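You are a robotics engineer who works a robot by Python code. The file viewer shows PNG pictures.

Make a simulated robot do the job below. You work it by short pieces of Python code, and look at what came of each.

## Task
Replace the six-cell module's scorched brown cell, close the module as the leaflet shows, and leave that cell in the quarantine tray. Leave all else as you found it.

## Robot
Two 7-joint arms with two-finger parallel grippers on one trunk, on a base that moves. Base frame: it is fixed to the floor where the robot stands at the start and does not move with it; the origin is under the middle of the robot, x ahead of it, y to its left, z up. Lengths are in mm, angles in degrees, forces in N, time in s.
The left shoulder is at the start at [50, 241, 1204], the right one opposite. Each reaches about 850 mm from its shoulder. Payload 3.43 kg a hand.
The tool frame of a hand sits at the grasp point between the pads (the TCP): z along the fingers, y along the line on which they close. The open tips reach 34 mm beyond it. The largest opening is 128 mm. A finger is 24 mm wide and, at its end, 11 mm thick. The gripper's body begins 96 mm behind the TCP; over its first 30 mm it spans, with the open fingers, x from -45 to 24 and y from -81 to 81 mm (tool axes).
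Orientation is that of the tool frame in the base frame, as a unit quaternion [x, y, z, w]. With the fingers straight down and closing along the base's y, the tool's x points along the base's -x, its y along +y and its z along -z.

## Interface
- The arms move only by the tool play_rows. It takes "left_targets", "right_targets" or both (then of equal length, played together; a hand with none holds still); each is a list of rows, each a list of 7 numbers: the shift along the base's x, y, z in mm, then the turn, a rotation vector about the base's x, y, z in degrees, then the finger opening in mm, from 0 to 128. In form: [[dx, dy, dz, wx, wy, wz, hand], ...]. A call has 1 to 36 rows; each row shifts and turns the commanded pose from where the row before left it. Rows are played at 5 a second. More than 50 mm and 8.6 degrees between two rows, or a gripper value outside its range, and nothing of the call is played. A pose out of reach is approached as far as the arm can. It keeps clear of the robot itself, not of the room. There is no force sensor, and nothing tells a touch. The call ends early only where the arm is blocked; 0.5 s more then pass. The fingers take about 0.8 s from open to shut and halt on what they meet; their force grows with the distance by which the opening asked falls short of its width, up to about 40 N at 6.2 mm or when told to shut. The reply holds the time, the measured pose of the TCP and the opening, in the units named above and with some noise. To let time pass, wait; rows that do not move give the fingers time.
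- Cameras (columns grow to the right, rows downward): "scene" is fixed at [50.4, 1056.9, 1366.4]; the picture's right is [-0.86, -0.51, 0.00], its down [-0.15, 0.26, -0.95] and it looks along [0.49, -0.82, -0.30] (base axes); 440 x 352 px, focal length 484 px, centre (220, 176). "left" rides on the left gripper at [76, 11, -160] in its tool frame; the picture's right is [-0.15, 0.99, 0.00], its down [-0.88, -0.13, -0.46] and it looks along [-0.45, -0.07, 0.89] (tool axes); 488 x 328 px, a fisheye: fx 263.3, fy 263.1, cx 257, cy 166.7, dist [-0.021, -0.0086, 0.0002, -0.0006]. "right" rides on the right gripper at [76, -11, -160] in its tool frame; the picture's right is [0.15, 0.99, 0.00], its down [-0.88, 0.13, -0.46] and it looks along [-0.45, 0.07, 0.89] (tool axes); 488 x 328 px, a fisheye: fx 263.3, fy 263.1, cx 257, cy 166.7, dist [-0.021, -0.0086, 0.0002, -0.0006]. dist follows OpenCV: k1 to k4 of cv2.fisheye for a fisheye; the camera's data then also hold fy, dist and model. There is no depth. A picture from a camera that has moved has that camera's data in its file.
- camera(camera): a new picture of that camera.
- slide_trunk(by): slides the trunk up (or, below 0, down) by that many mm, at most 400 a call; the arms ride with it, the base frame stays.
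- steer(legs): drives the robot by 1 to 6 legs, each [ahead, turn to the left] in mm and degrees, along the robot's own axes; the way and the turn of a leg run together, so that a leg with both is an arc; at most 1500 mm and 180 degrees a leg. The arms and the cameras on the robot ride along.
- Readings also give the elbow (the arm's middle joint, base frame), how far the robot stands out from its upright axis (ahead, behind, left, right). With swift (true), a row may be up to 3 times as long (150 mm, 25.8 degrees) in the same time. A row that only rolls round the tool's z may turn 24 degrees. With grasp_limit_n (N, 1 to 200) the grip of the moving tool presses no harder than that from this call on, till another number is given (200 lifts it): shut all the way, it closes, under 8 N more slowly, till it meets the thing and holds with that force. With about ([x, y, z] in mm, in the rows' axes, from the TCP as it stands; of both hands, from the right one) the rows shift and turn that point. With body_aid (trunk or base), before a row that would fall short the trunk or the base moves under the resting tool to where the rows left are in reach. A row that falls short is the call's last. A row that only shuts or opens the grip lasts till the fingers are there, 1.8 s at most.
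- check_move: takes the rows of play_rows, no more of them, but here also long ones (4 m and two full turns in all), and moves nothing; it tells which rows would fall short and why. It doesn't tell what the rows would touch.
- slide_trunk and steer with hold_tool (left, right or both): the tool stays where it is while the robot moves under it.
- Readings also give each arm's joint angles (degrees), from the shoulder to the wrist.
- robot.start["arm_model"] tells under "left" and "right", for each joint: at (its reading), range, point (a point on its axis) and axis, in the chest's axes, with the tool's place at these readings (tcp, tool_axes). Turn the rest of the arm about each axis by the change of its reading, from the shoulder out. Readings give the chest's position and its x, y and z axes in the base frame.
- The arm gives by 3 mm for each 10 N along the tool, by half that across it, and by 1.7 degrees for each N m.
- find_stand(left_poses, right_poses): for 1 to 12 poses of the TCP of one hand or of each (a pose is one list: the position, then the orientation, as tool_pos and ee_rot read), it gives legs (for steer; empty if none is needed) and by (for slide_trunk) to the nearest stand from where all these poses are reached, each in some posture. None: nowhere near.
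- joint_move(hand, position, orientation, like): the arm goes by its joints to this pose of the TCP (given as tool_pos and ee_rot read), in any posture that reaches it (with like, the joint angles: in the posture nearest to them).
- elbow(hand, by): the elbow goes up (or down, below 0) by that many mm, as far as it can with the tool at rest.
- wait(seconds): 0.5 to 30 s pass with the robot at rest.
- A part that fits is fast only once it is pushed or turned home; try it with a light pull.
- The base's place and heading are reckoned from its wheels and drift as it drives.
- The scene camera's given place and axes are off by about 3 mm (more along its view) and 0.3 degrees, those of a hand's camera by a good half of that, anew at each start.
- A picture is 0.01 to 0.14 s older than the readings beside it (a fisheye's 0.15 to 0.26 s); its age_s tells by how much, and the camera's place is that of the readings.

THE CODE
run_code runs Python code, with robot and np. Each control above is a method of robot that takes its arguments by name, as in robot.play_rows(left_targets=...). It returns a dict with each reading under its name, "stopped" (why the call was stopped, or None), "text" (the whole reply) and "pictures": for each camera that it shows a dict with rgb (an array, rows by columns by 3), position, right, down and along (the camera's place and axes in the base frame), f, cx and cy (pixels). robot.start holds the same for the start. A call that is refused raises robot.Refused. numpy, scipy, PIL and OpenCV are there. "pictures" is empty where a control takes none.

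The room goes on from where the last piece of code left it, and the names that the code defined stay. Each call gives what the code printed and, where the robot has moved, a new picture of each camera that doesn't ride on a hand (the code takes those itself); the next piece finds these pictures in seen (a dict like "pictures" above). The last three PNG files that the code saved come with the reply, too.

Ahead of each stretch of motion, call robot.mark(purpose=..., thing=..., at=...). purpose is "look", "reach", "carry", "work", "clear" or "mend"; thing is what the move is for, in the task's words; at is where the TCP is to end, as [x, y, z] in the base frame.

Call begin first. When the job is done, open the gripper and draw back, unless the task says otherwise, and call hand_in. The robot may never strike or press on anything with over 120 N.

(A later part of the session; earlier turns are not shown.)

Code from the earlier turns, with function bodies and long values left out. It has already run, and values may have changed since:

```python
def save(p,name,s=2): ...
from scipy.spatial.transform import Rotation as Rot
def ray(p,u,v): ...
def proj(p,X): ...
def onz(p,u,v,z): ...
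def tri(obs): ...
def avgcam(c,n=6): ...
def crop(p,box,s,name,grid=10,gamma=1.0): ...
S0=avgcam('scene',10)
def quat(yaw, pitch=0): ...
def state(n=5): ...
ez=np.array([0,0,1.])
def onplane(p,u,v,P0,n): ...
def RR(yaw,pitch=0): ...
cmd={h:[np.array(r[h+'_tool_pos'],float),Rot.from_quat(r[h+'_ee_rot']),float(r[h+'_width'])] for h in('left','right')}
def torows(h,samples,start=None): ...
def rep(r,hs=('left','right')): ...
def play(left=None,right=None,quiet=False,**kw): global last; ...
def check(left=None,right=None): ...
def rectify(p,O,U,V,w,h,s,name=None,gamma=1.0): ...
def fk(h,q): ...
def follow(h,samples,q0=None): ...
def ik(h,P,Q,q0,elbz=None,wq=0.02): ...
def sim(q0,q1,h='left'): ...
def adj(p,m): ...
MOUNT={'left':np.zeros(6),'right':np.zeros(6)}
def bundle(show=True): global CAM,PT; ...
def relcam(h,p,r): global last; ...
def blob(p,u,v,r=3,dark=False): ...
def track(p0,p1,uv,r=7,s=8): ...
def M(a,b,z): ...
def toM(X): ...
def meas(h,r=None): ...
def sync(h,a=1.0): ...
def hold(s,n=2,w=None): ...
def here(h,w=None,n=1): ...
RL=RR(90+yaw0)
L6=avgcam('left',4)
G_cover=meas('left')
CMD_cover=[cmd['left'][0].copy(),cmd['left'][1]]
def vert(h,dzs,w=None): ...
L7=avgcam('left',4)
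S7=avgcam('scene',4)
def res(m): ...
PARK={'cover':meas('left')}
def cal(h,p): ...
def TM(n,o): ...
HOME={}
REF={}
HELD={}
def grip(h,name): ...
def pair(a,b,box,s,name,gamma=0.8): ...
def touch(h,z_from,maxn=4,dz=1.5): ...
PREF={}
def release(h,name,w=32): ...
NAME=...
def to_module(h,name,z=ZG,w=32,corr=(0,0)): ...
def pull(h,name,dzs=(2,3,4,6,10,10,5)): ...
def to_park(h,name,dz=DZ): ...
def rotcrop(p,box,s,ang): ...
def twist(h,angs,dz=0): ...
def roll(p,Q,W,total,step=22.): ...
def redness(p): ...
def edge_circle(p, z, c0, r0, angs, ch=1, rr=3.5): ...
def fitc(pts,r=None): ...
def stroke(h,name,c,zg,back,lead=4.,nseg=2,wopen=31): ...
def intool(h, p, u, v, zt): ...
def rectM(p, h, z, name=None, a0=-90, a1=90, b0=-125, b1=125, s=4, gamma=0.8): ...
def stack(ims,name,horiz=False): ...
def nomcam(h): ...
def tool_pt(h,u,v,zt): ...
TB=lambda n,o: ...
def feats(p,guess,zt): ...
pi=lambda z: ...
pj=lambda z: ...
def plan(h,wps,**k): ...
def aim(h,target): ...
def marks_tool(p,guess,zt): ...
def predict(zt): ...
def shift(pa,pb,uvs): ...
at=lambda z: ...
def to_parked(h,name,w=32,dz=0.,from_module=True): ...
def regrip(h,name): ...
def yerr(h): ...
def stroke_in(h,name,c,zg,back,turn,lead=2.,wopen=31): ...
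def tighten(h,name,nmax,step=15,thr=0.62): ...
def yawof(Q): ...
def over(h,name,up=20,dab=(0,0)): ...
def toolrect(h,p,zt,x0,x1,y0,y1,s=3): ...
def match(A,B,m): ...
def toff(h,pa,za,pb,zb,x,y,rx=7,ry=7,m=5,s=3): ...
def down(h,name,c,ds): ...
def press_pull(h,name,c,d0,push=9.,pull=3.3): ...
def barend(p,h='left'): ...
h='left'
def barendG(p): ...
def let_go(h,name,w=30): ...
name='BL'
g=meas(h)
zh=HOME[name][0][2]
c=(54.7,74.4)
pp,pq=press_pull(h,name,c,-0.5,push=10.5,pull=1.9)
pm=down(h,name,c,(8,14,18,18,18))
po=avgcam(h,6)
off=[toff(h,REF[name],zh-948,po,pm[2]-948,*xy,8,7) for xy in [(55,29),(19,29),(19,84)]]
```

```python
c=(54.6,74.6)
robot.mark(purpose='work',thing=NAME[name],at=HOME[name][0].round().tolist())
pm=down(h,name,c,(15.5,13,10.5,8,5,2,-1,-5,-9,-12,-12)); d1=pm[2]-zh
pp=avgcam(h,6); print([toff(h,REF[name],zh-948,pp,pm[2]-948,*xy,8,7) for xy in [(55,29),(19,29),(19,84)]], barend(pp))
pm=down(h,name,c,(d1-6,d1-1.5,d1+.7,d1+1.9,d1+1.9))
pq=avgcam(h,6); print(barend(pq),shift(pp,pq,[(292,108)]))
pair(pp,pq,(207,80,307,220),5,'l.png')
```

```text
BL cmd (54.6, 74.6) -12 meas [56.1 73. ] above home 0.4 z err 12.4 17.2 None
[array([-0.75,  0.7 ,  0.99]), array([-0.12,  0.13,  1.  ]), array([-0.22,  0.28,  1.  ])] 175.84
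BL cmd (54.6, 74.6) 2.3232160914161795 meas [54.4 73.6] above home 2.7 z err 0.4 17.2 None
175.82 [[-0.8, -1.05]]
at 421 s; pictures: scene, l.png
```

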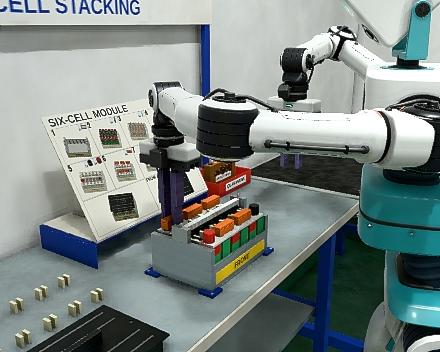

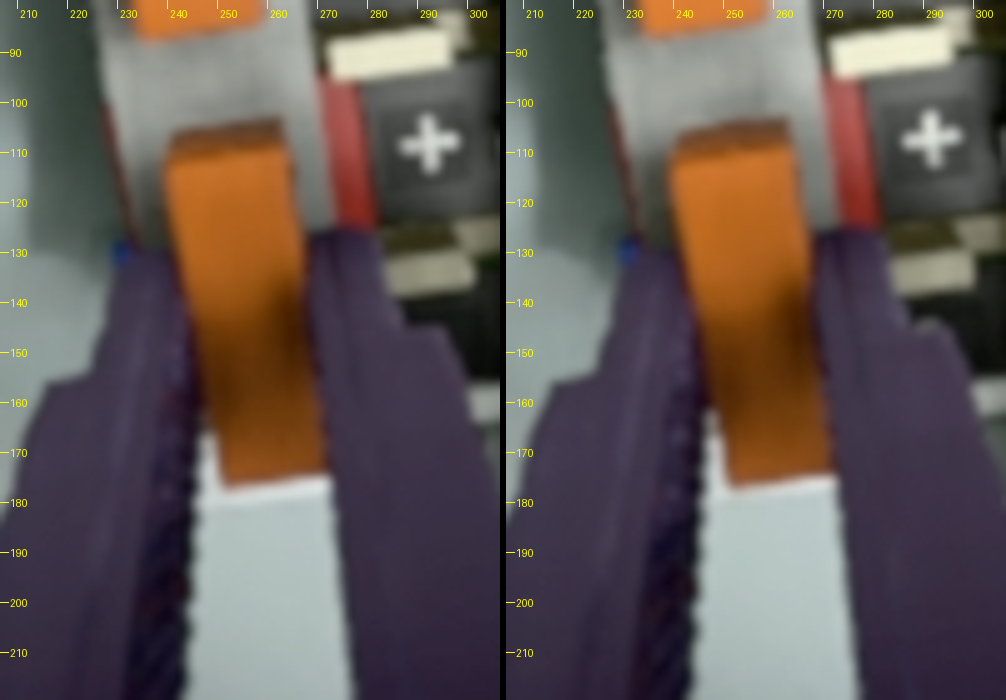

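```python
from scipy.optimize import least_squares
def relpose(h,pa,pb,za,pts):
    """pose of the scene in tool frame of pb relative to pa, from patches (tool x,y,world z)"""
    q=adj(nomcam(h),MOUNT[h]); X=np.array([[x,y,za-z] for x,y,z in pts],float); U=proj(q,X)
    V=np.array([track(pa,pb,tuple(u)) for u in U])
    c=np.array([0,0,za-952.3])
    f=lambda v:(proj(q,Rot.from_rotvec(v[3:],degrees=True).apply(X-c)+c+v[:3])-V).ravel()
    s=least_squares(lambda v:np.r_[f(v),v[3:5]*0.3],np.zeros(6),loss='soft_l1',f_scale=.2)
    return s.x.round(2),f(s.x).reshape(-1,2).round(2).tolist()
pts=[(19,33,948),(19,84,948),(-17,80,948),(91,33,948),(91,84,948),(35,28,957),(35,84,957),(0,28,957),(0,86,957),(71,28,957),(71,84,957),(-38,56,984)]
print(relpose(h,REF[name],pp,zh,pts))
print('rot vs home',(meas(h)[1]*HOME[name][1].inv()).as_rotvec(degrees=True).round(2),'home vs nominal',(HOME[name][1]*RL.inv()).as_rotvec(degrees=True).round(2),'grip vs nominal',(g[1]*RL.inv()).as_rotvec(degrees=True).round(2))
pair(REF[name],pp,(227,95,287,190),8,'l.png')
```

```text
(array([-0.04,  0.18,  0.36, -0.26,  0.05, -0.01]), [[0.1, -0.02], [0.05, -0.06], [0.36, -0.17], [0.02, 0.07], [0.09, -0.1], [-0.92, 0.03], [-95.05, 13.2], [0.02, 2.4], [-0.32, 2.34], [5.27, -0.7], [-0.15, -0.14], [0.05, -0.11]])
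rot vs home [ 0.15 -0.04  0.19] home vs nominal [-0.37 -0.07 -0.25] grip vs nominal [-0.3   0.06 -0.09]
at 421 s; pictures: l.png
```

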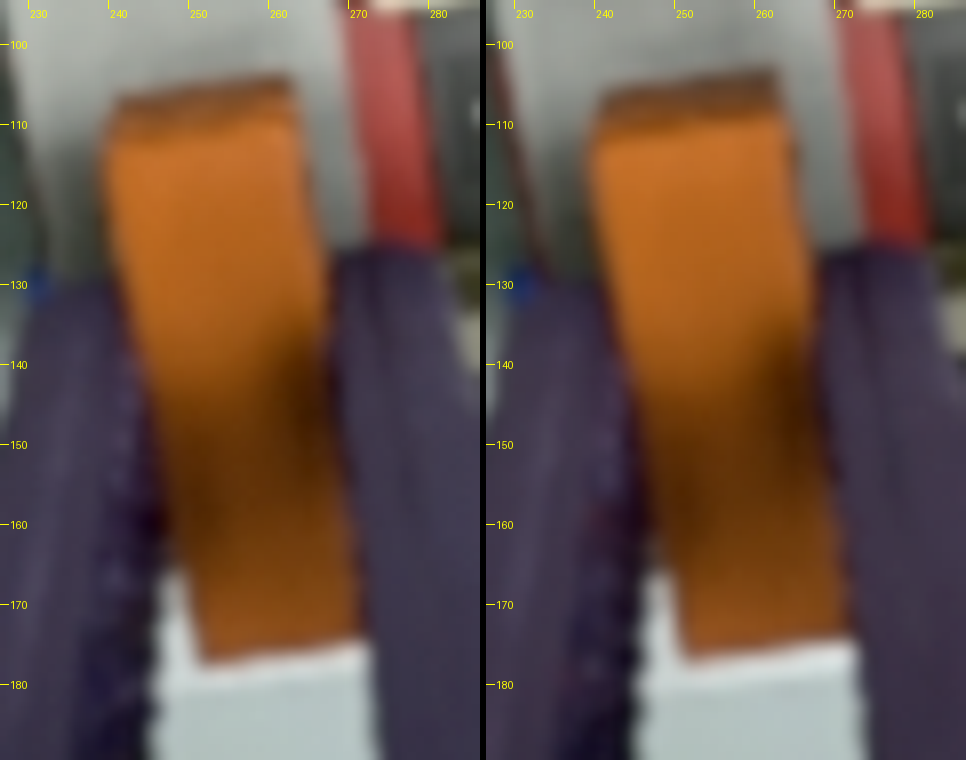

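```python
robot.mark(purpose='mend',thing=NAME[name],at=(HOME[name][0]+ez*18).round().tolist())
c=(54.5,75.0)
pm=down(h,name,c,(8,14,19,19))
robot.mark(purpose='work',thing=NAME[name],at=HOME[name][0].round().tolist())
pm=down(h,name,c,(16,13,10.5,8,5,2,-1,-5,-9,-12,-12,-12)); d1=pm[2]-zh
pp=avgcam(h,8); print([toff(h,REF[name],zh-948,pp,pm[2]-948,*xy,8,7) for xy in [(55,29),(19,29),(19,84)]], barend(pp))
LM=[(292,108),(342,102),(332,183),(344,143),(283,68)]
pm=down(h,name,c,(-8,-4,-1.5,0,0.9,0.9,0.9))
pq=avgcam(h,8); print(barend(pq),shift(pp,pq,LM))
```

```text
BL cmd (54.5, 75.0) 19 meas [55.4 74.5] above home 19.9 z err 0.9 17.2 None
BL cmd (54.5, 75.0) -12 meas [56.6 74.1] above home 0.0 z err 12.0 17.2 None
[array([-0.67,  0.55,  0.99]), array([-0.01, -0.01,  1.  ]), array([-0.05,  0.05,  1.  ])] 175.92
BL cmd (54.5, 75.0) 0.9 meas [55.5 73.8] above home 3.0 z err 2.1 17.2 None
175.82 [[-0.9, -1.76], [-1.3, -1.47], [-1.13, -2.32], [-1.23, -2.07], [-0.8, -1.36]]
at 426 s; pictures: scene
```

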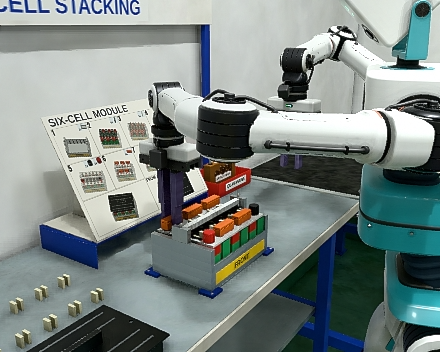

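```python
robot.mark(purpose='mend',thing=NAME[name],at=(HOME[name][0]+ez*30).round().tolist())
c=(54.6,75.0)
pm=down(h,name,c,(9,19,28,31,31,31))
po=avgcam(h,8); print([toff(h,REF[name],zh-948,po,pm[2]-948,*xy,8,7) for xy in [(55,29),(19,29),(19,84)]], barend(po))
crop(po,(215,70,325,200),7,'l.png')
S=avgcam('scene',8); crop(S,(145,180,225,250),10,'s.png')
```

```text
BL cmd (54.6, 75.0) 31 meas [54.9 74.4] above home 31.3 z err 0.3 17.2 None
[array([ 0.23, -0.17,  0.99]), array([ 0.64, -0.78,  0.99]), array([ 0.76, -0.6 ,  0.99])] 176.05
at 428 s; pictures: scene, l.png, s.png
```

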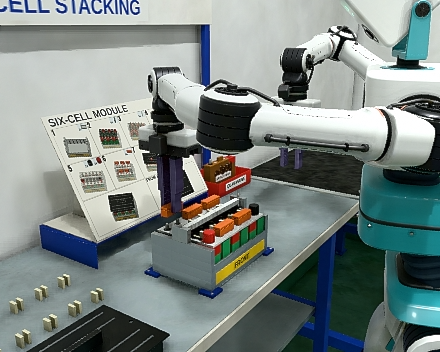

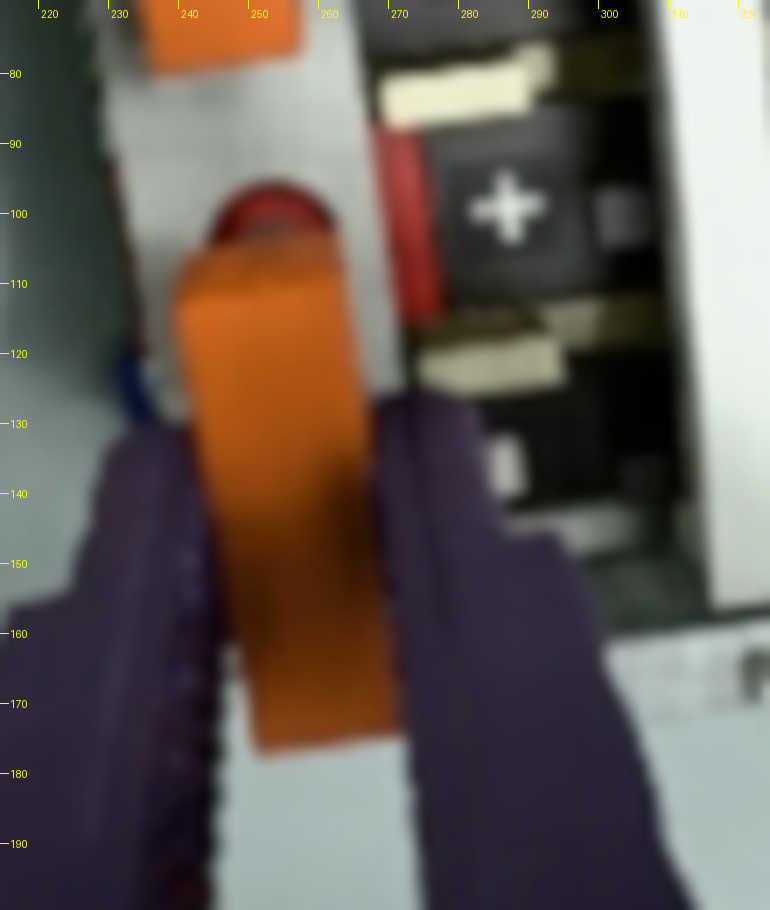

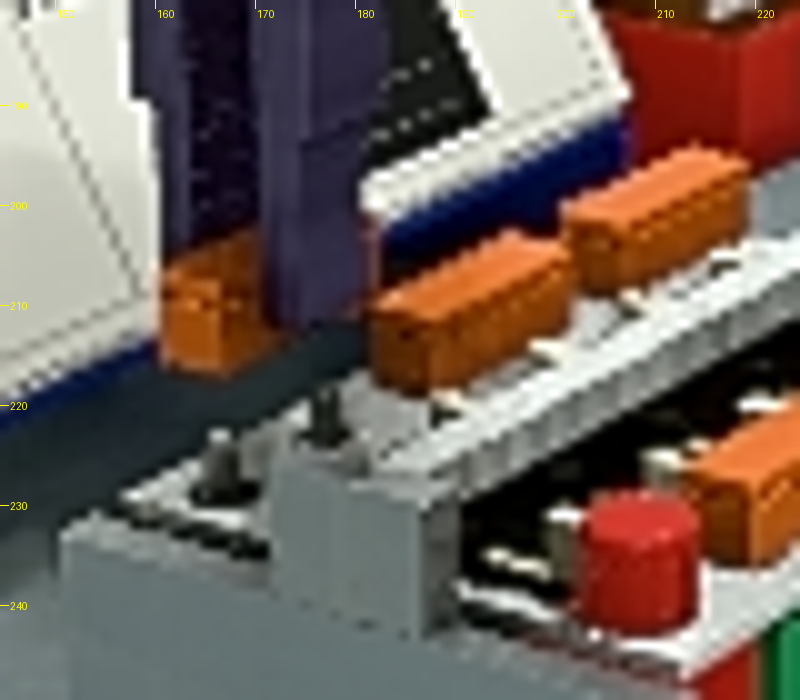

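```python
c=(54.8,75.0)
robot.mark(purpose='work',thing=NAME[name],at=HOME[name][0].round().tolist())
pm=down(h,name,c,(25,20,16.5,13.5,11,8,5,2,-1,-4,-7,-10,-12.5,-14,-14,-14,-14)); d1=pm[2]-zh
pp=avgcam(h,8); print([toff(h,REF[name],zh-948,pp,pm[2]-948,*xy,8,7) for xy in [(55,29),(19,29),(19,84)]], barend(pp))
pm=down(h,name,c,(-10,-6,-3,-1,0.3,1.3,1.3,1.3))
pq=avgcam(h,8); print(barend(pq),shift(pp,pq,LM))
```

```text
BL cmd (54.8, 75.0) -14 meas [55.8 73.4] above home -0.0 z err 14.0 17.2 None
[array([-0.71,  0.63,  0.99]), array([-0.01,  0.04,  1.  ]), array([-0.02,  0.05,  1.  ])] 175.88
BL cmd (54.8, 75.0) 1.3 meas [55.5 73.9] above home 1.9 z err 0.6 17.2 None
175.85 [[-0.9, -1.44], [-1.11, -1.21], [-1.41, -1.78], [-0.84, -1.5], [-0.9, -1.3]]
at 433 s; pictures: scene
```

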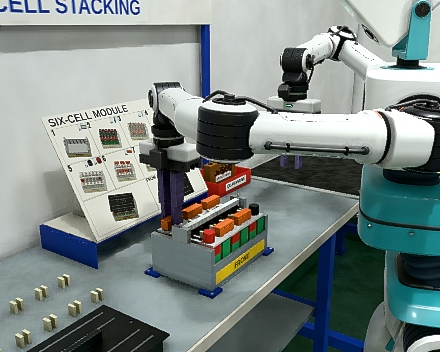

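```python
def edge(p,us,v0,v1,f):
    a=p['rgb'].astype(float); col=f(a)[v0:v1,us[0]:us[1]].mean(1); lo,hi=col[:2].mean(),col[-2:].mean()
    return round(v1-0.5-((col-lo)/(hi-lo)).sum(),2)
RB=lambda a:(a[...,0]-a[...,2])/(a.sum(2)+1)
for nm,p_ in [('REF',REF[name]),('PREF',PREF[name]),('pp',pp),('pq',pq)]:
    print(nm,edge(p_,(241,245),101,111,RB),edge(p_,(259,262),99,109,RB),edge(p_,(256,266),171,183,RB))
pts=[(19,33,948),(19,84,948),(-17,80,948),(91,33,948),(91,84,948),(71,84,957),(-38,56,984)]
print(relpose(h,REF[name],pp,zh,pts)[0],relpose(h,pp,pq,zh,pts)[0])
# height of the spacer tabs, from the pressed and the lifted picture
q=adj(nomcam(h),MOUNT[h])
for xy in [(35,28),(0,86),(35,84),(71,84)]:
    print(xy,[(zz,toff(h,pp,zh-zz,po,zh+31.3-zz,*xy,6,12,m=3).tolist()) for zz in (952,957,962)])
```

```text
REF 106.99 104.52 175.75
PREF 106.87 104.34 177.22
pp 106.74 104.46 175.29
pq 106.77 104.33 175.26
[ 0.07 -0.04 -0.36  0.25  0.05  0.11] [ 0.94 -0.41  2.15 -0.6  -0.1  -0.04]
(35, 28) [(952, [1.06, -0.78, 0.98]), (957, [0.9, -0.69, 0.98]), (962, [0.64, -0.65, 0.99])]
(0, 86) [(952, [0.48, -1.15, 0.99]), (957, [0.22, -0.87, 0.99]), (962, [-0.18, -0.68, 0.99])]
(35, 84) [(952, [0.99, -1.07, 0.99]), (957, [0.79, -0.94, 0.99]), (962, [0.55, -0.6, 0.99])]
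(71, 84) [(952, [0.73, -1.36, 0.99]), (957, [0.7, -1.16, 0.99]), (962, [0.69, -0.66, 0.98])]
at 433 s; pictures: none, as the robot has not moved
```

```python
robot.mark(purpose='mend',thing=NAME[name],at=(HOME[name][0]+ez*4).round().tolist())
Q=cmd[h][1]
r=play(left=[(M(*c,zh+0.3),Q,0),(M(*c,zh+0.3),Q,25),(M(*c,zh+0.3),Q,25),(M(*c,zh+3),Q,25),(M(*c,zh+3),Q,25),(M(*c,zh+3),Q,25)])
pm=meas(h)[0]; print(toM(pm),pm[2]-zh)
pr=avgcam(h,10)
print(relpose(h,REF[name],pr,zh,pts)[0])
print(edge(pr,(241,245),100,110,RB),edge(pr,(259,262),98,108,RB),edge(pr,(256,266),169,181,RB))
pair(REF[name],pr,(217,60,297,190),7,'l.png')
S2=avgcam('scene',10); crop(S2,(145,180,225,250),10,'s.png')
```

```text
left pos [639.1, 279.9, 994.7] err [ 0.1 -1.5 -0.9] rot err [ 0.2  0.1 -0.2] w 25.2 j [95, 28, -92, 82, -86, 91, -53]
t 434.5 stopped None chest z 1201.0
[ 55.3  73.6 995.3] 2.7244163793054668
[ 0.94 -1.05  2.29  0.2   0.39  0.07]
105.75 103.29 173.88
at 435 s; pictures: scene, l.png, s.png
```

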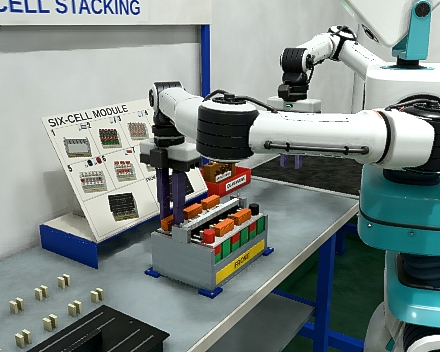

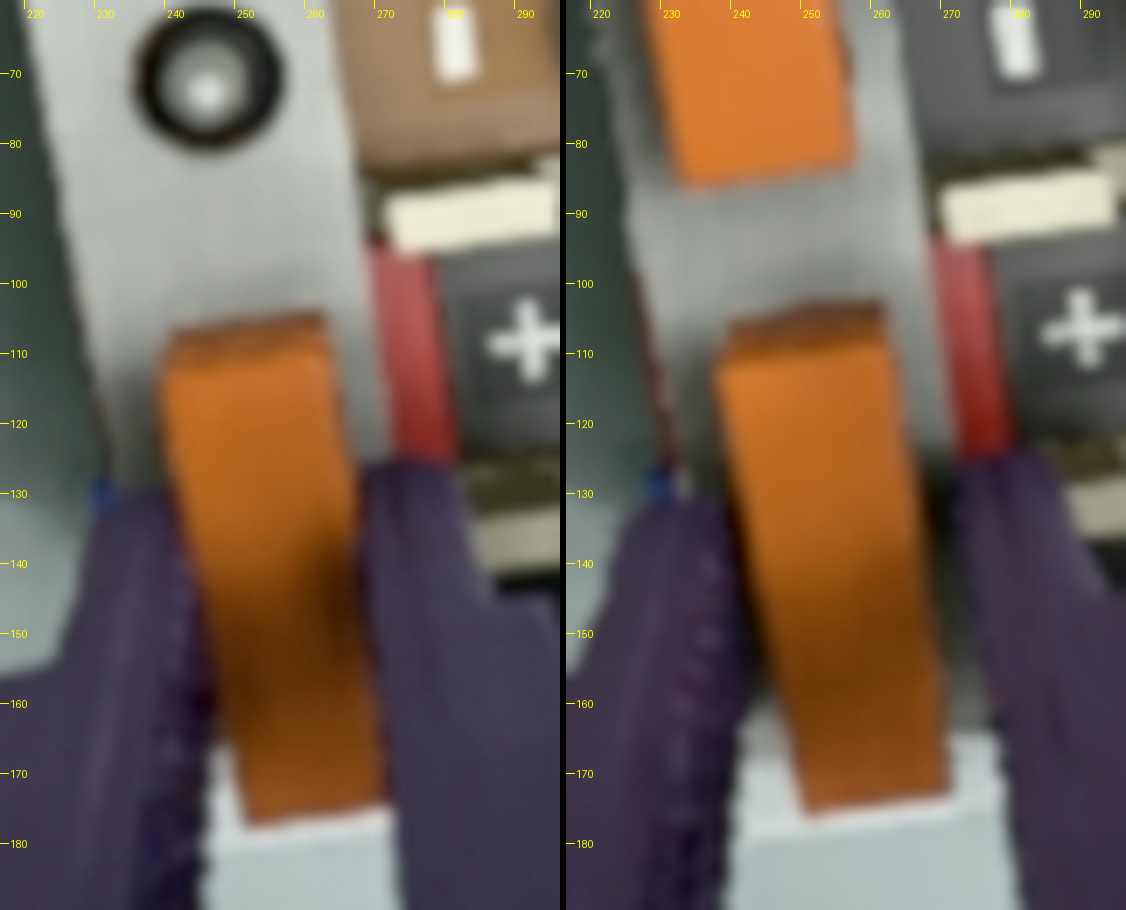

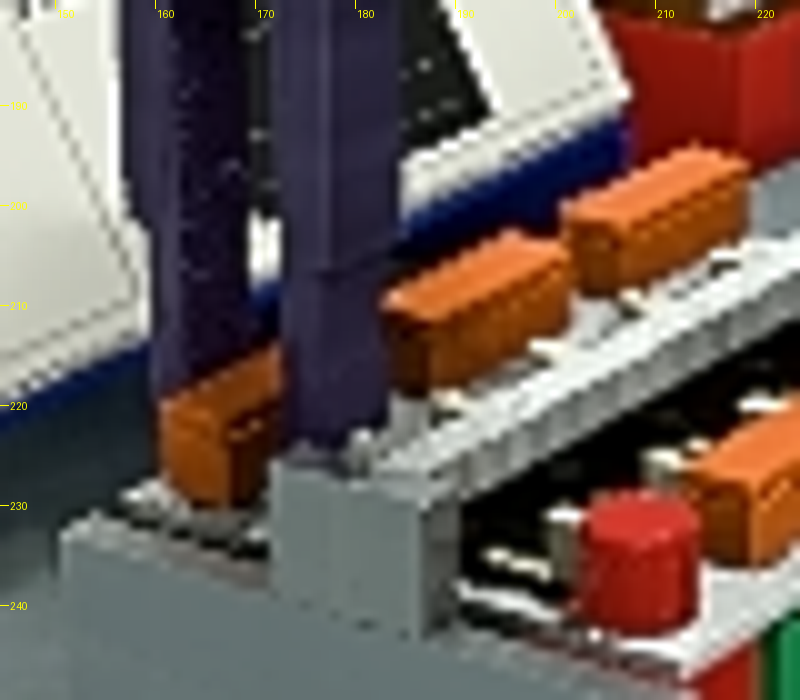

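```python
c=(55.3,74.7)
robot.mark(purpose='work',thing=NAME[name],at=(HOME[name][0]+ez*2).round().tolist())
r=play(left=[(M(*c,zh+3.3),Q,0)]*3,quiet=True); pg=avgcam(h,8); print('grip',toM(meas(h)[0]),r['left_width'],relpose(h,REF[name],pg,zh,pts)[0])
E=lambda p_:(edge(p_,(241,245),100,110,RB),edge(p_,(259,262),98,108,RB),edge(p_,(256,266),169,181,RB))
print(E(pg))
pm=down(h,name,c,(1,-1.5,-4,-6,-6,-6))
pp=avgcam(h,8); print(relpose(h,REF[name],pp,zh,pts)[0],E(pp),shift(pg,pp,LM))
pm=down(h,name,c,(-3,-.5,1,1,1))
pq=avgcam(h,8); print(relpose(h,REF[name],pq,zh,pts)[0],E(pq),shift(pp,pq,LM))
```

```text
grip [ 55.9  73.8 996.4] 17.5 [ 0.9  -0.6   2.53  0.18  0.46  0.07]
(np.float64(105.83), np.float64(103.34), np.float64(173.8))
BL cmd (55.3, 74.7) -6 meas [55.4 73.2] above home 2.3 z err 8.3 17.5 None
[ 0.97 -0.06  1.77  0.25  0.44  0.08] (np.float64(105.84), np.float64(103.35), np.float64(173.82)) [[0.69, 0.2], [1.13, 0.2], [0.94, -0.18], [1.28, 0.1], [0.72, 0.0]]
BL cmd (55.3, 74.7) 1 meas [55.9 73.3] above home 1.3 z err 0.3 17.5 None
[ 0.96 -0.07  1.71  0.26  0.32  0.06] (np.float64(105.82), np.float64(103.28), np.float64(173.82)) [[-0.01, 0.01], [-0.02, -0.03], [0.03, 0.01], [0.04, 0.0], [-0.03, 0.0]]
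at 438 s; pictures: scene
```

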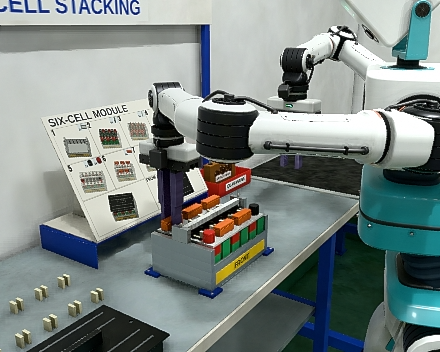

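```python
pm=down(h,name,c,(2.4,3.5,3.5,3.5))
pq=avgcam(h,8); print(relpose(h,REF[name],pq,zh,pts)[0],E(pq),shift(pp,pq,LM))
```

```text
BL cmd (55.3, 74.7) 3.5 meas [55.9 73.1] above home 1.2 z err -2.3 17.5 None
[ 0.96 -0.07  1.6   0.3   0.35  0.06] (np.float64(105.86), np.float64(103.32), np.float64(173.78)) [[-0.01, 0.0], [-0.03, -0.02], [0.06, 0.06], [0.04, 0.02], [-0.03, -0.02]]
at 439 s; pictures: scene
```

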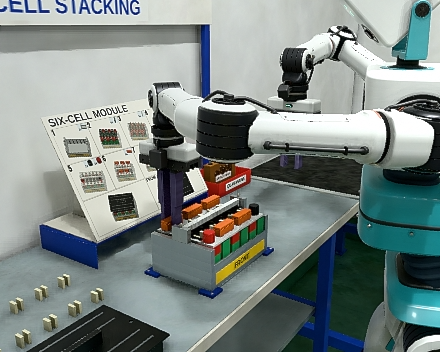

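```python
let_go('left','BL')
Lm=avgcam('left',4); crop(Lm,(140,0,440,230),4,'l0.png',grid=20,gamma=.8)
print(NAME.keys(), PREF.keys(), (PARK['cover'][1]*RL.inv()).as_rotvec(degrees=True))
NAME.setdefault('cover','module cover')
name='cover'
pb=to_parked('left',name,w=32,dz=-1.2)
S3=avgcam('scene',8); crop(S3,(135,175,285,305),7,'s.png')
if 'cover' in PREF: pair(PREF[name],pb,(157,20,357,230),3,'l.png')
else: crop(pb,(157,20,357,230),4,'l.png')
```

```text
dict_keys(['FR', 'BM', 'BR', 'capK', 'FL', 'BL', 'capR', 'cover', 'carrier', 'cell', 'spare']) dict_keys(['FR', 'BM', 'BR', 'FL', 'BL', 'capR', 'capK']) [-0.28247605 -0.08889652 -0.20443994]
cover at [-35.7 410.9 916.7] parked [-36.  411.2 915.1] None
at 445 s; pictures: scene, l0.png, s.png, l.png
```

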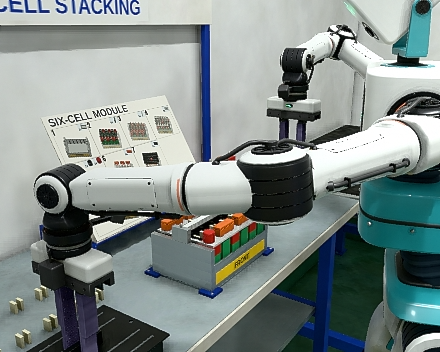

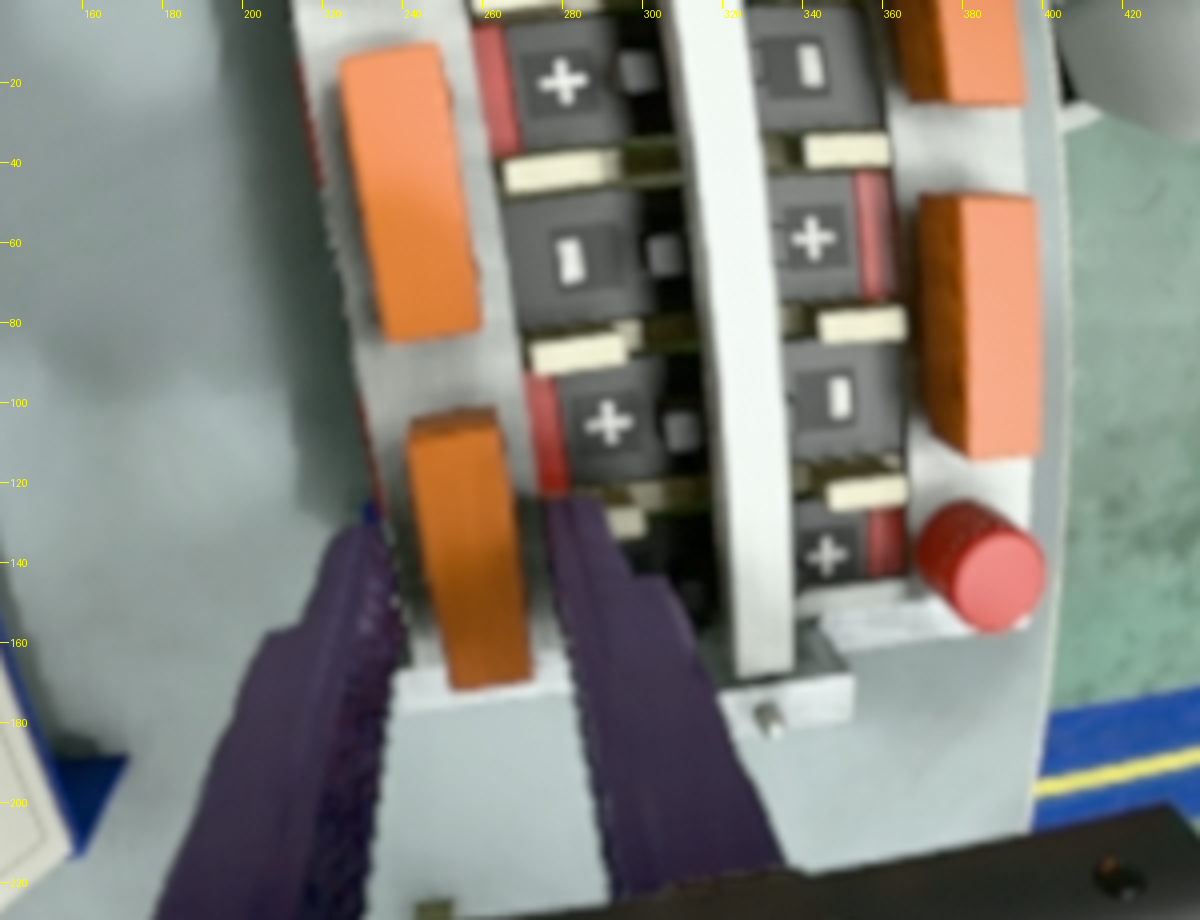

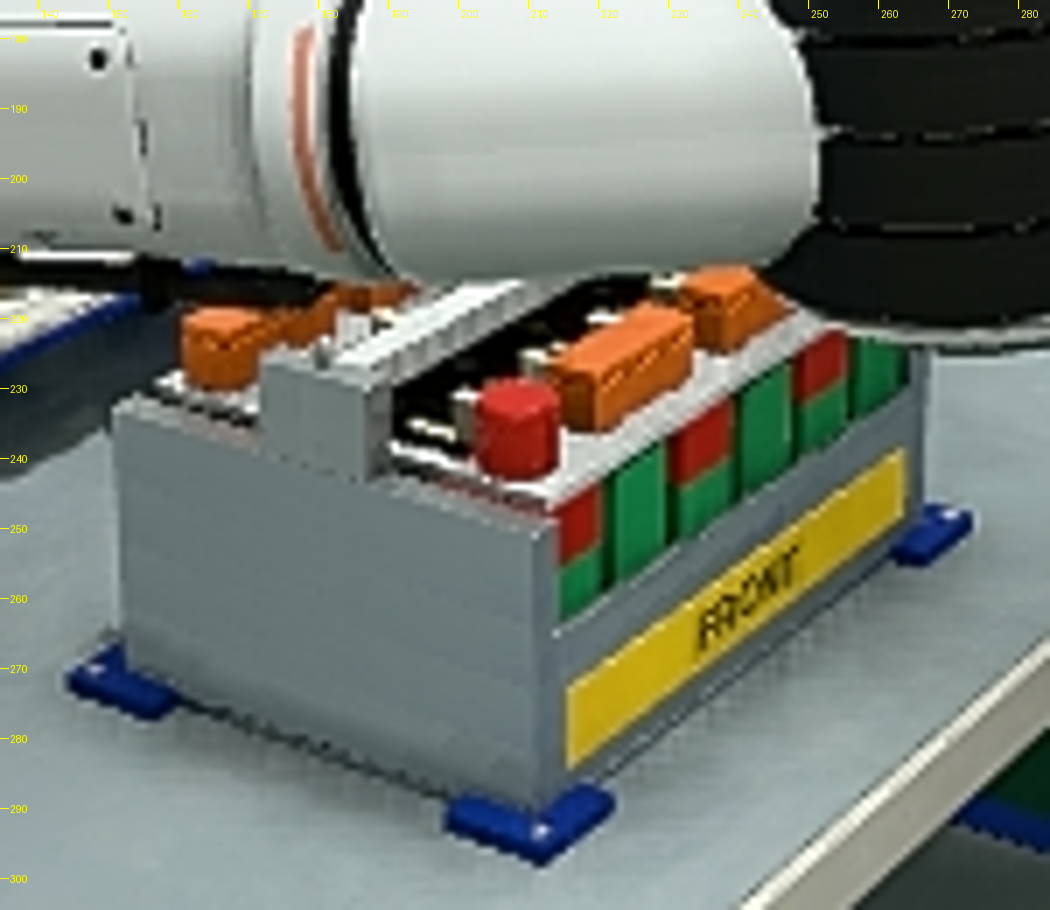

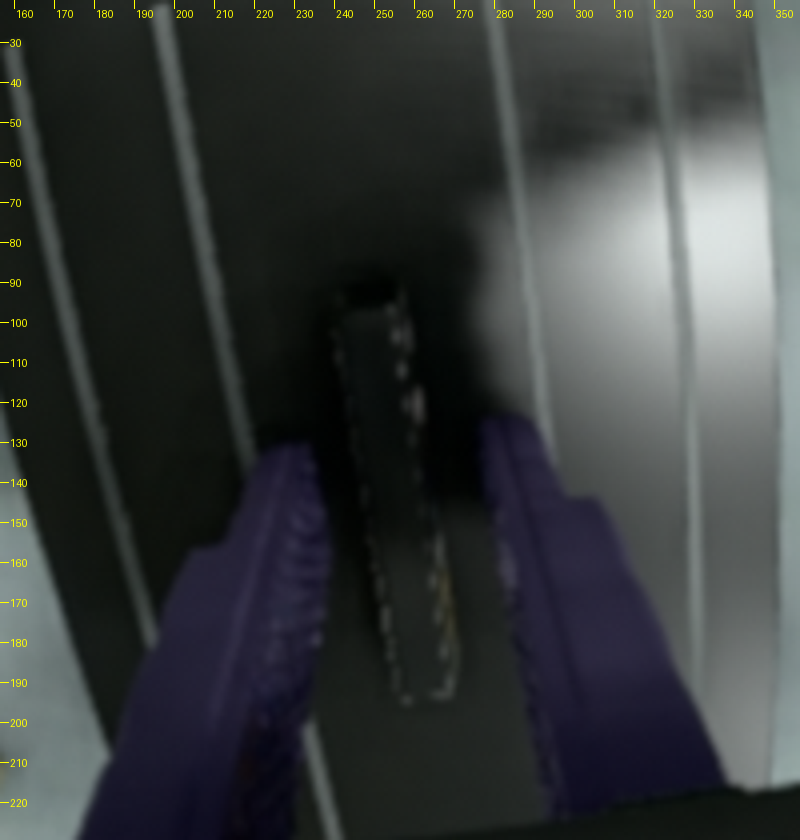

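```python
p,Q,W=cmd[h]; r=play(left=[(p-ez*1.0,Q,0)]*3,quiet=True); gC=meas(h); print(r['left_width'],toM(gC[0]),(gC[1]*RL.inv()).as_rotvec(degrees=True).round(2))
HELD['cover']=avgcam(h,10)
pair(L6,HELD['cover'],(130,0,380,260),3,'l.png',gamma=.55)
print(toM(G_cover[0]),(G_cover[1]*RL.inv()).as_rotvec(degrees=True).round(2),CMD_cover)
crop(L7,(100,0,420,260),3,'l7.png',gamma=.6,grid=20)
```

```text
11.3 [-35.1 411.3 915.1] [ 0.05  0.04 -0.18]
[   0.7   -0.1 1020.3] [-0.3  -0.16 -0.07] [array([ 580.1,  209.5, 1020. ]), Rotation.from_matrix(array([[-0.05529872, -0.99846986,  0.        ],
                            [-0.99846986,  0.05529872, -0.        ],
                            [ 0.        , -0.        , -1.        ]]))]
at 446 s; pictures: scene, l.png, l7.png
```

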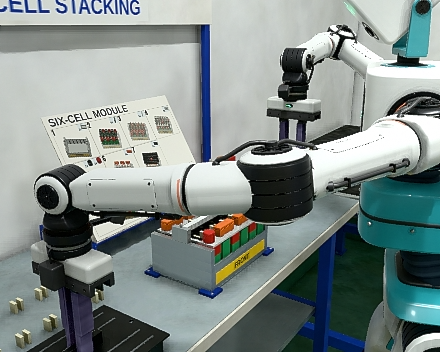

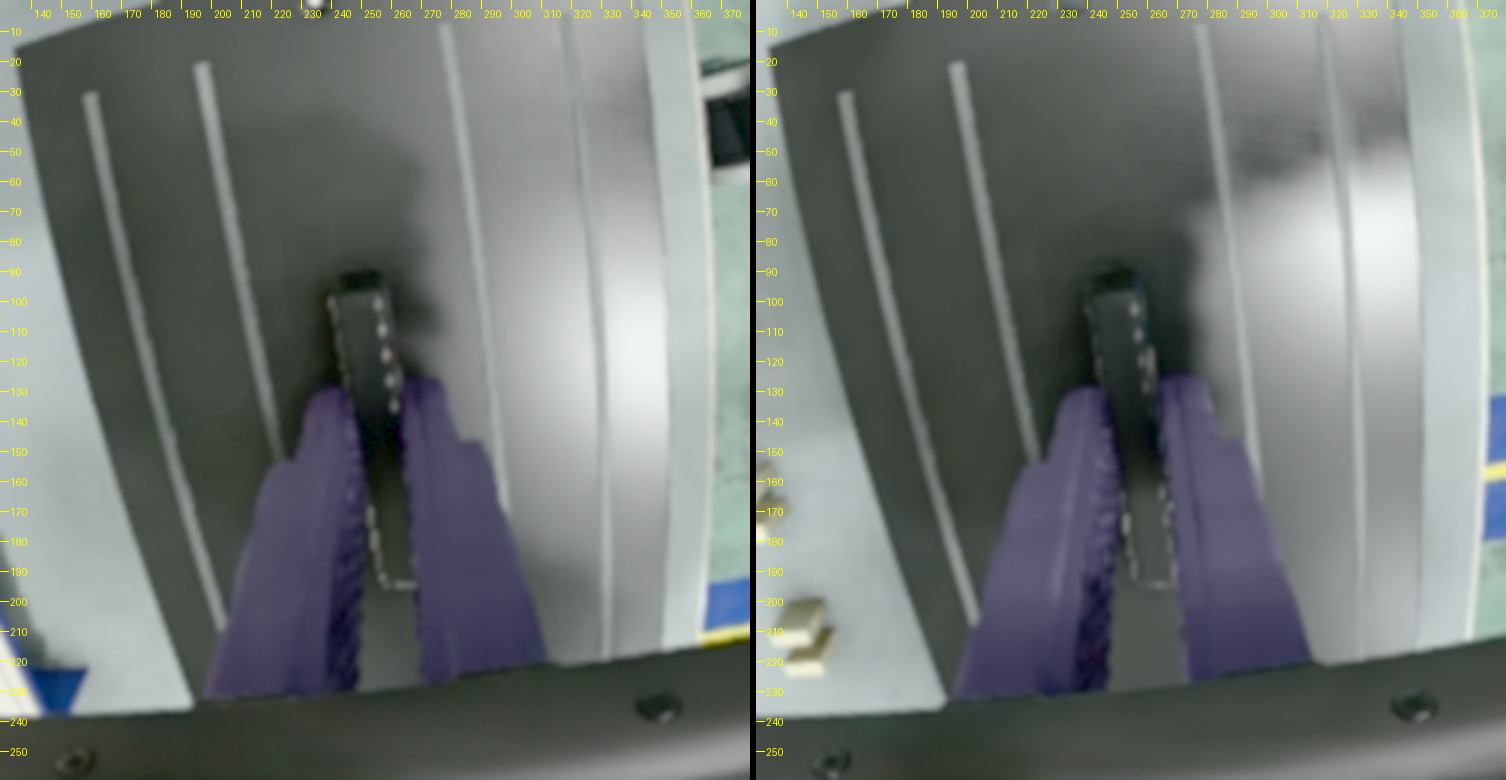

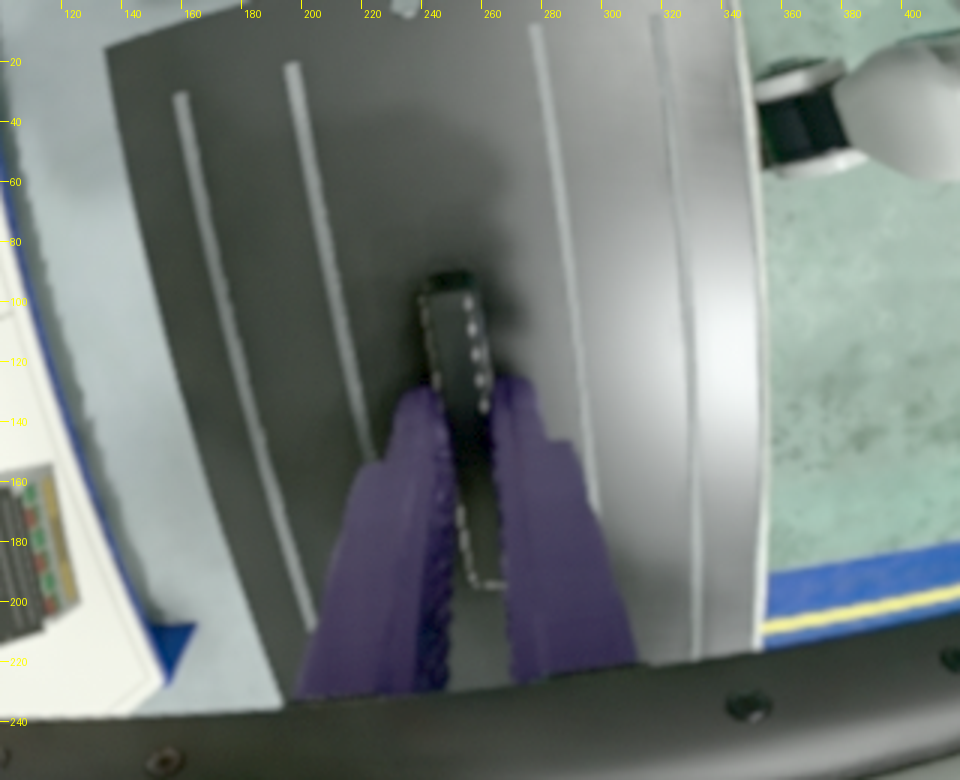

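```python
HOME['cover']=G_cover; REF['cover']=L6; zh=G_cover[0][2]
robot.mark(purpose='carry',thing=NAME['cover'],at=G_cover[0].round().tolist())
a0,b0,z0=toM(cmd[h][0])
s=plan(h,[(M(a0,b0,z0+30),None,0),(M(a0+4,b0-25,1010),),(M(-20,300,1064),),(M(-3,60,1068),),(M(-0.8,8,1067),),(M(-0.8,0.8,1062),)],step=36,rstep=8)
print([toM(x[0]).round().tolist() for x in s]); check(left=s)
r=play(left=hold(s,3))
pm,Qm=meas(h); print(toM(pm),(Qm*RL.inv()).as_rotvec(degrees=True).round(2))
po=avgcam(h,10); pair(L7,po,(205,0,265,30),12,'l.png',gamma=.7)
S4=avgcam('scene',8); pair(S7,S4,(135,155,285,305),5,'s.png')
print(toM(L7['position']),toM(po['position']))
```

```text
[[-36.0, 412.0, 931.0], [-36.0, 409.0, 964.0], [-33.0, 395.0, 997.0], [-30.0, 377.0, 1022.0], [-26.0, 349.0, 1045.0], [-22.0, 317.0, 1061.0], [-19.0, 286.0, 1064.0], [-16.0, 254.0, 1066.0], [-14.0, 221.0, 1066.0], [-11.0, 187.0, 1067.0], [-9.0, 152.0, 1068.0], [-6.0, 118.0, 1068.0], [-4.0, 84.0, 1068.0], [-2.0, 50.0, 1068.0], [-1.0, 15.0, 1067.0], [-1.0, 1.0, 1062.0]]
every row is in reach
left pos [580.0, 211.0, 1063.0] err [0.7 0.7 1. ] rot err [-0.3  0.3 -0.1] w 11.2 j [101, 26, -87, 96, -79, 96, -37]
t 449.5 stopped None chest z 1203.9
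[  -0.4    1.  1062.8] [-0.29  0.27 -0.1 ]
[ -11.7  -73.  1224.9] [ -11.9  -73.6 1223.5]
at 450 s; pictures: scene, l.png, s.png
```

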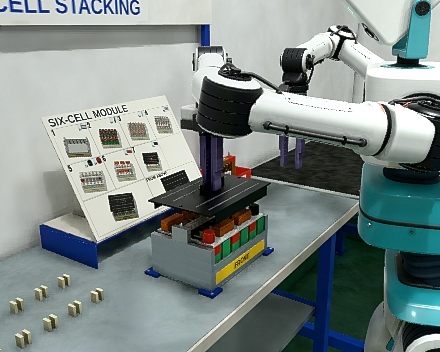

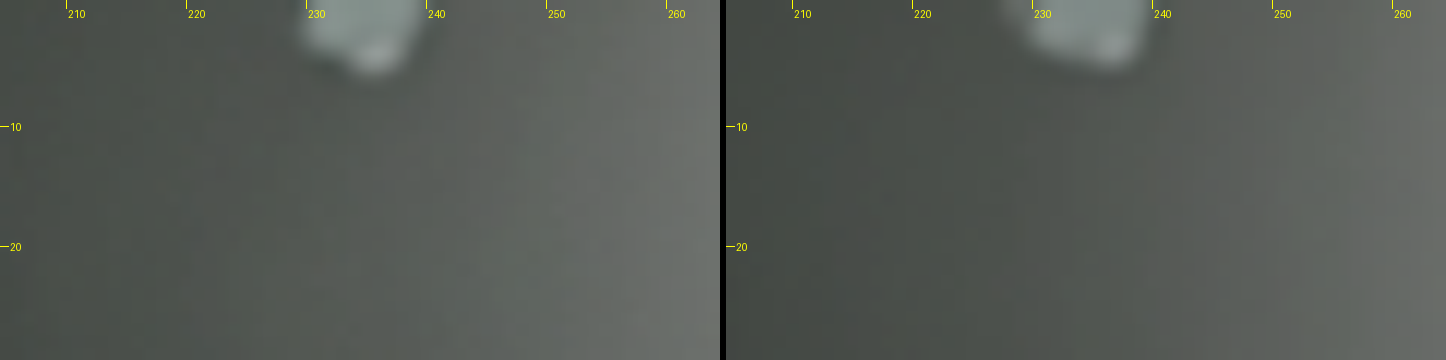

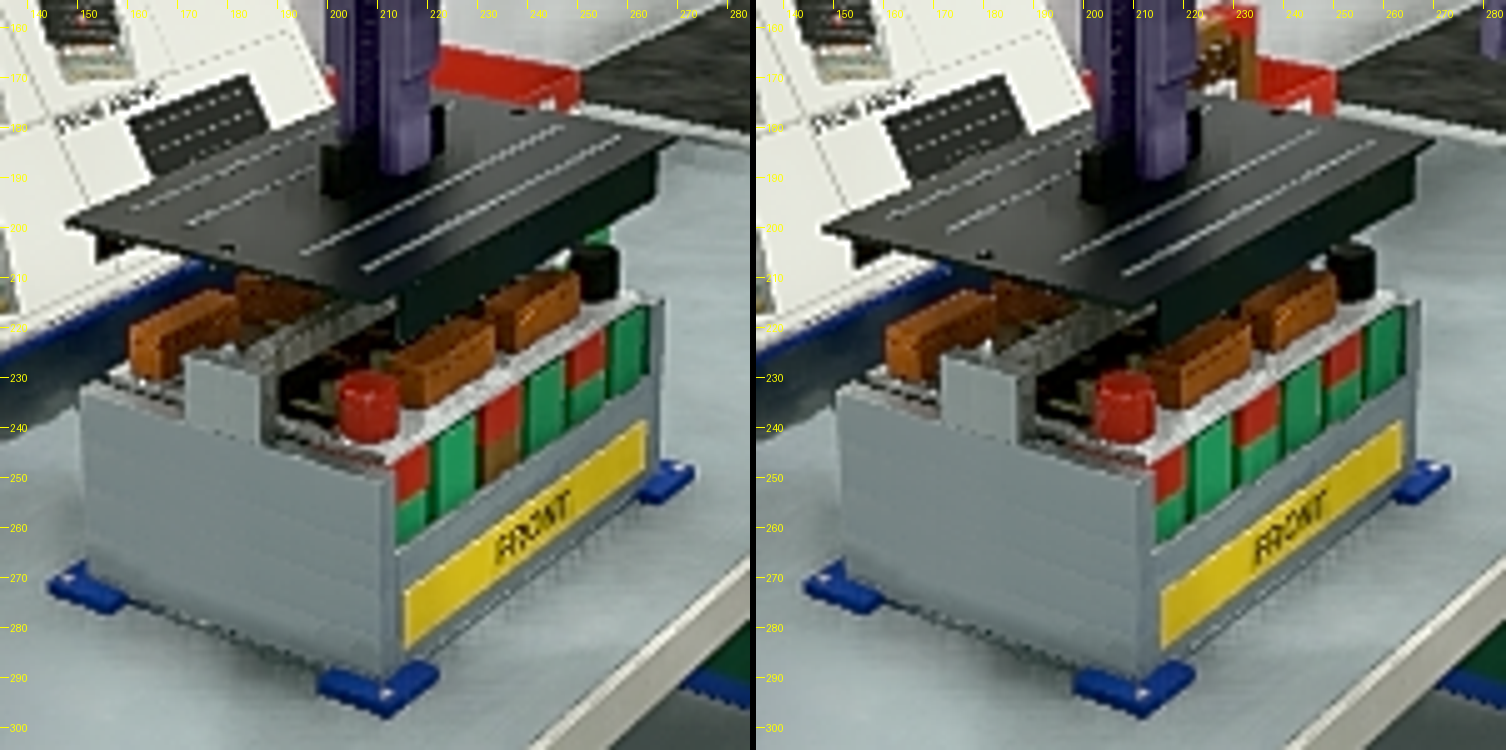

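```python
c=(-0.9,0.6)
pm=down(h,'cover',c,(35,28,22,17,13,10,8,8,8))
po=avgcam(h,10); pair(L6,po,(220,0,250,15),24,'l.png',gamma=.7)
print((meas(h)[1]*RL.inv()).as_rotvec(degrees=True).round(2))
S5=avgcam('scene',10); pair(S0,S5,(140,185,280,265),5,'s.png')
```

```text
cover cmd (-0.9, 0.6) 8 meas [-0.6  0.4] above home 8.2 z err 0.2 11.2 None
[-0.28  0.26 -0.03]
at 451 s; pictures: scene, l.png, s.png
```

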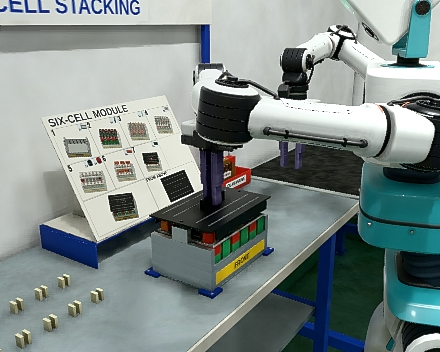

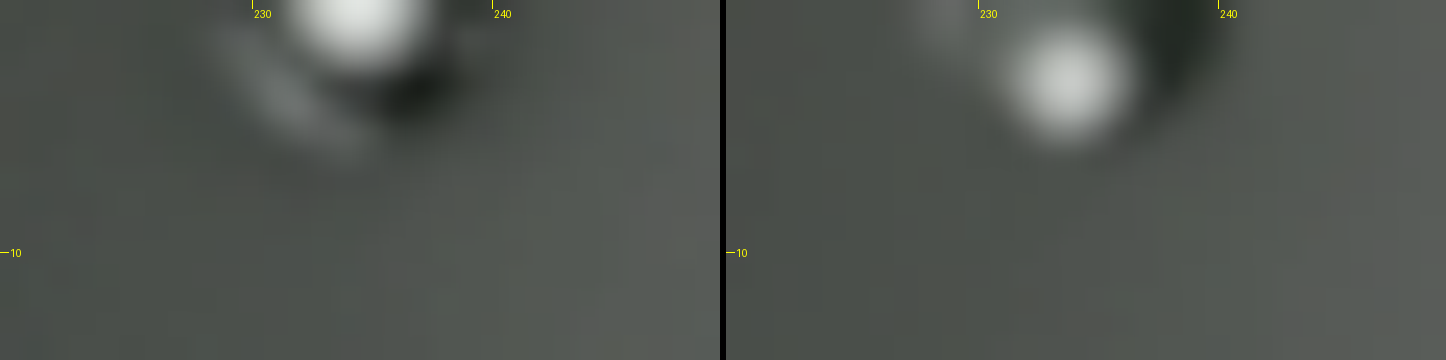

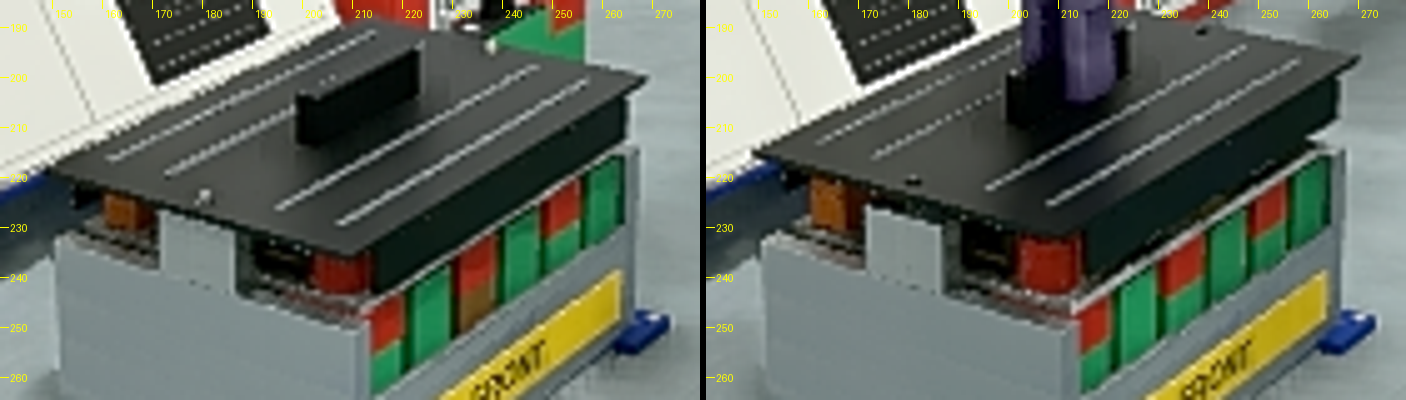

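```python
c=(-0.1,1.3)
pm=down(h,'cover',c,(7,5.5,4,2.5,1,-0.5,-2,-3,-3))
pc=avgcam(h,10); pair(L6,pc,(220,0,250,15),24,'l.png',gamma=.7)
print((meas(h)[1]*RL.inv()).as_rotvec(degrees=True).round(2))
S5=avgcam('scene',10); pair(S0,S5,(140,185,280,265),5,'s.png')
```

```text
cover cmd (-0.1, 1.3) -3 meas [0.9 0.4] above home -0.0 z err 3.0 11.2 None
[-0.03  0.05  0.1 ]
at 453 s; pictures: scene, l.png, s.png
```

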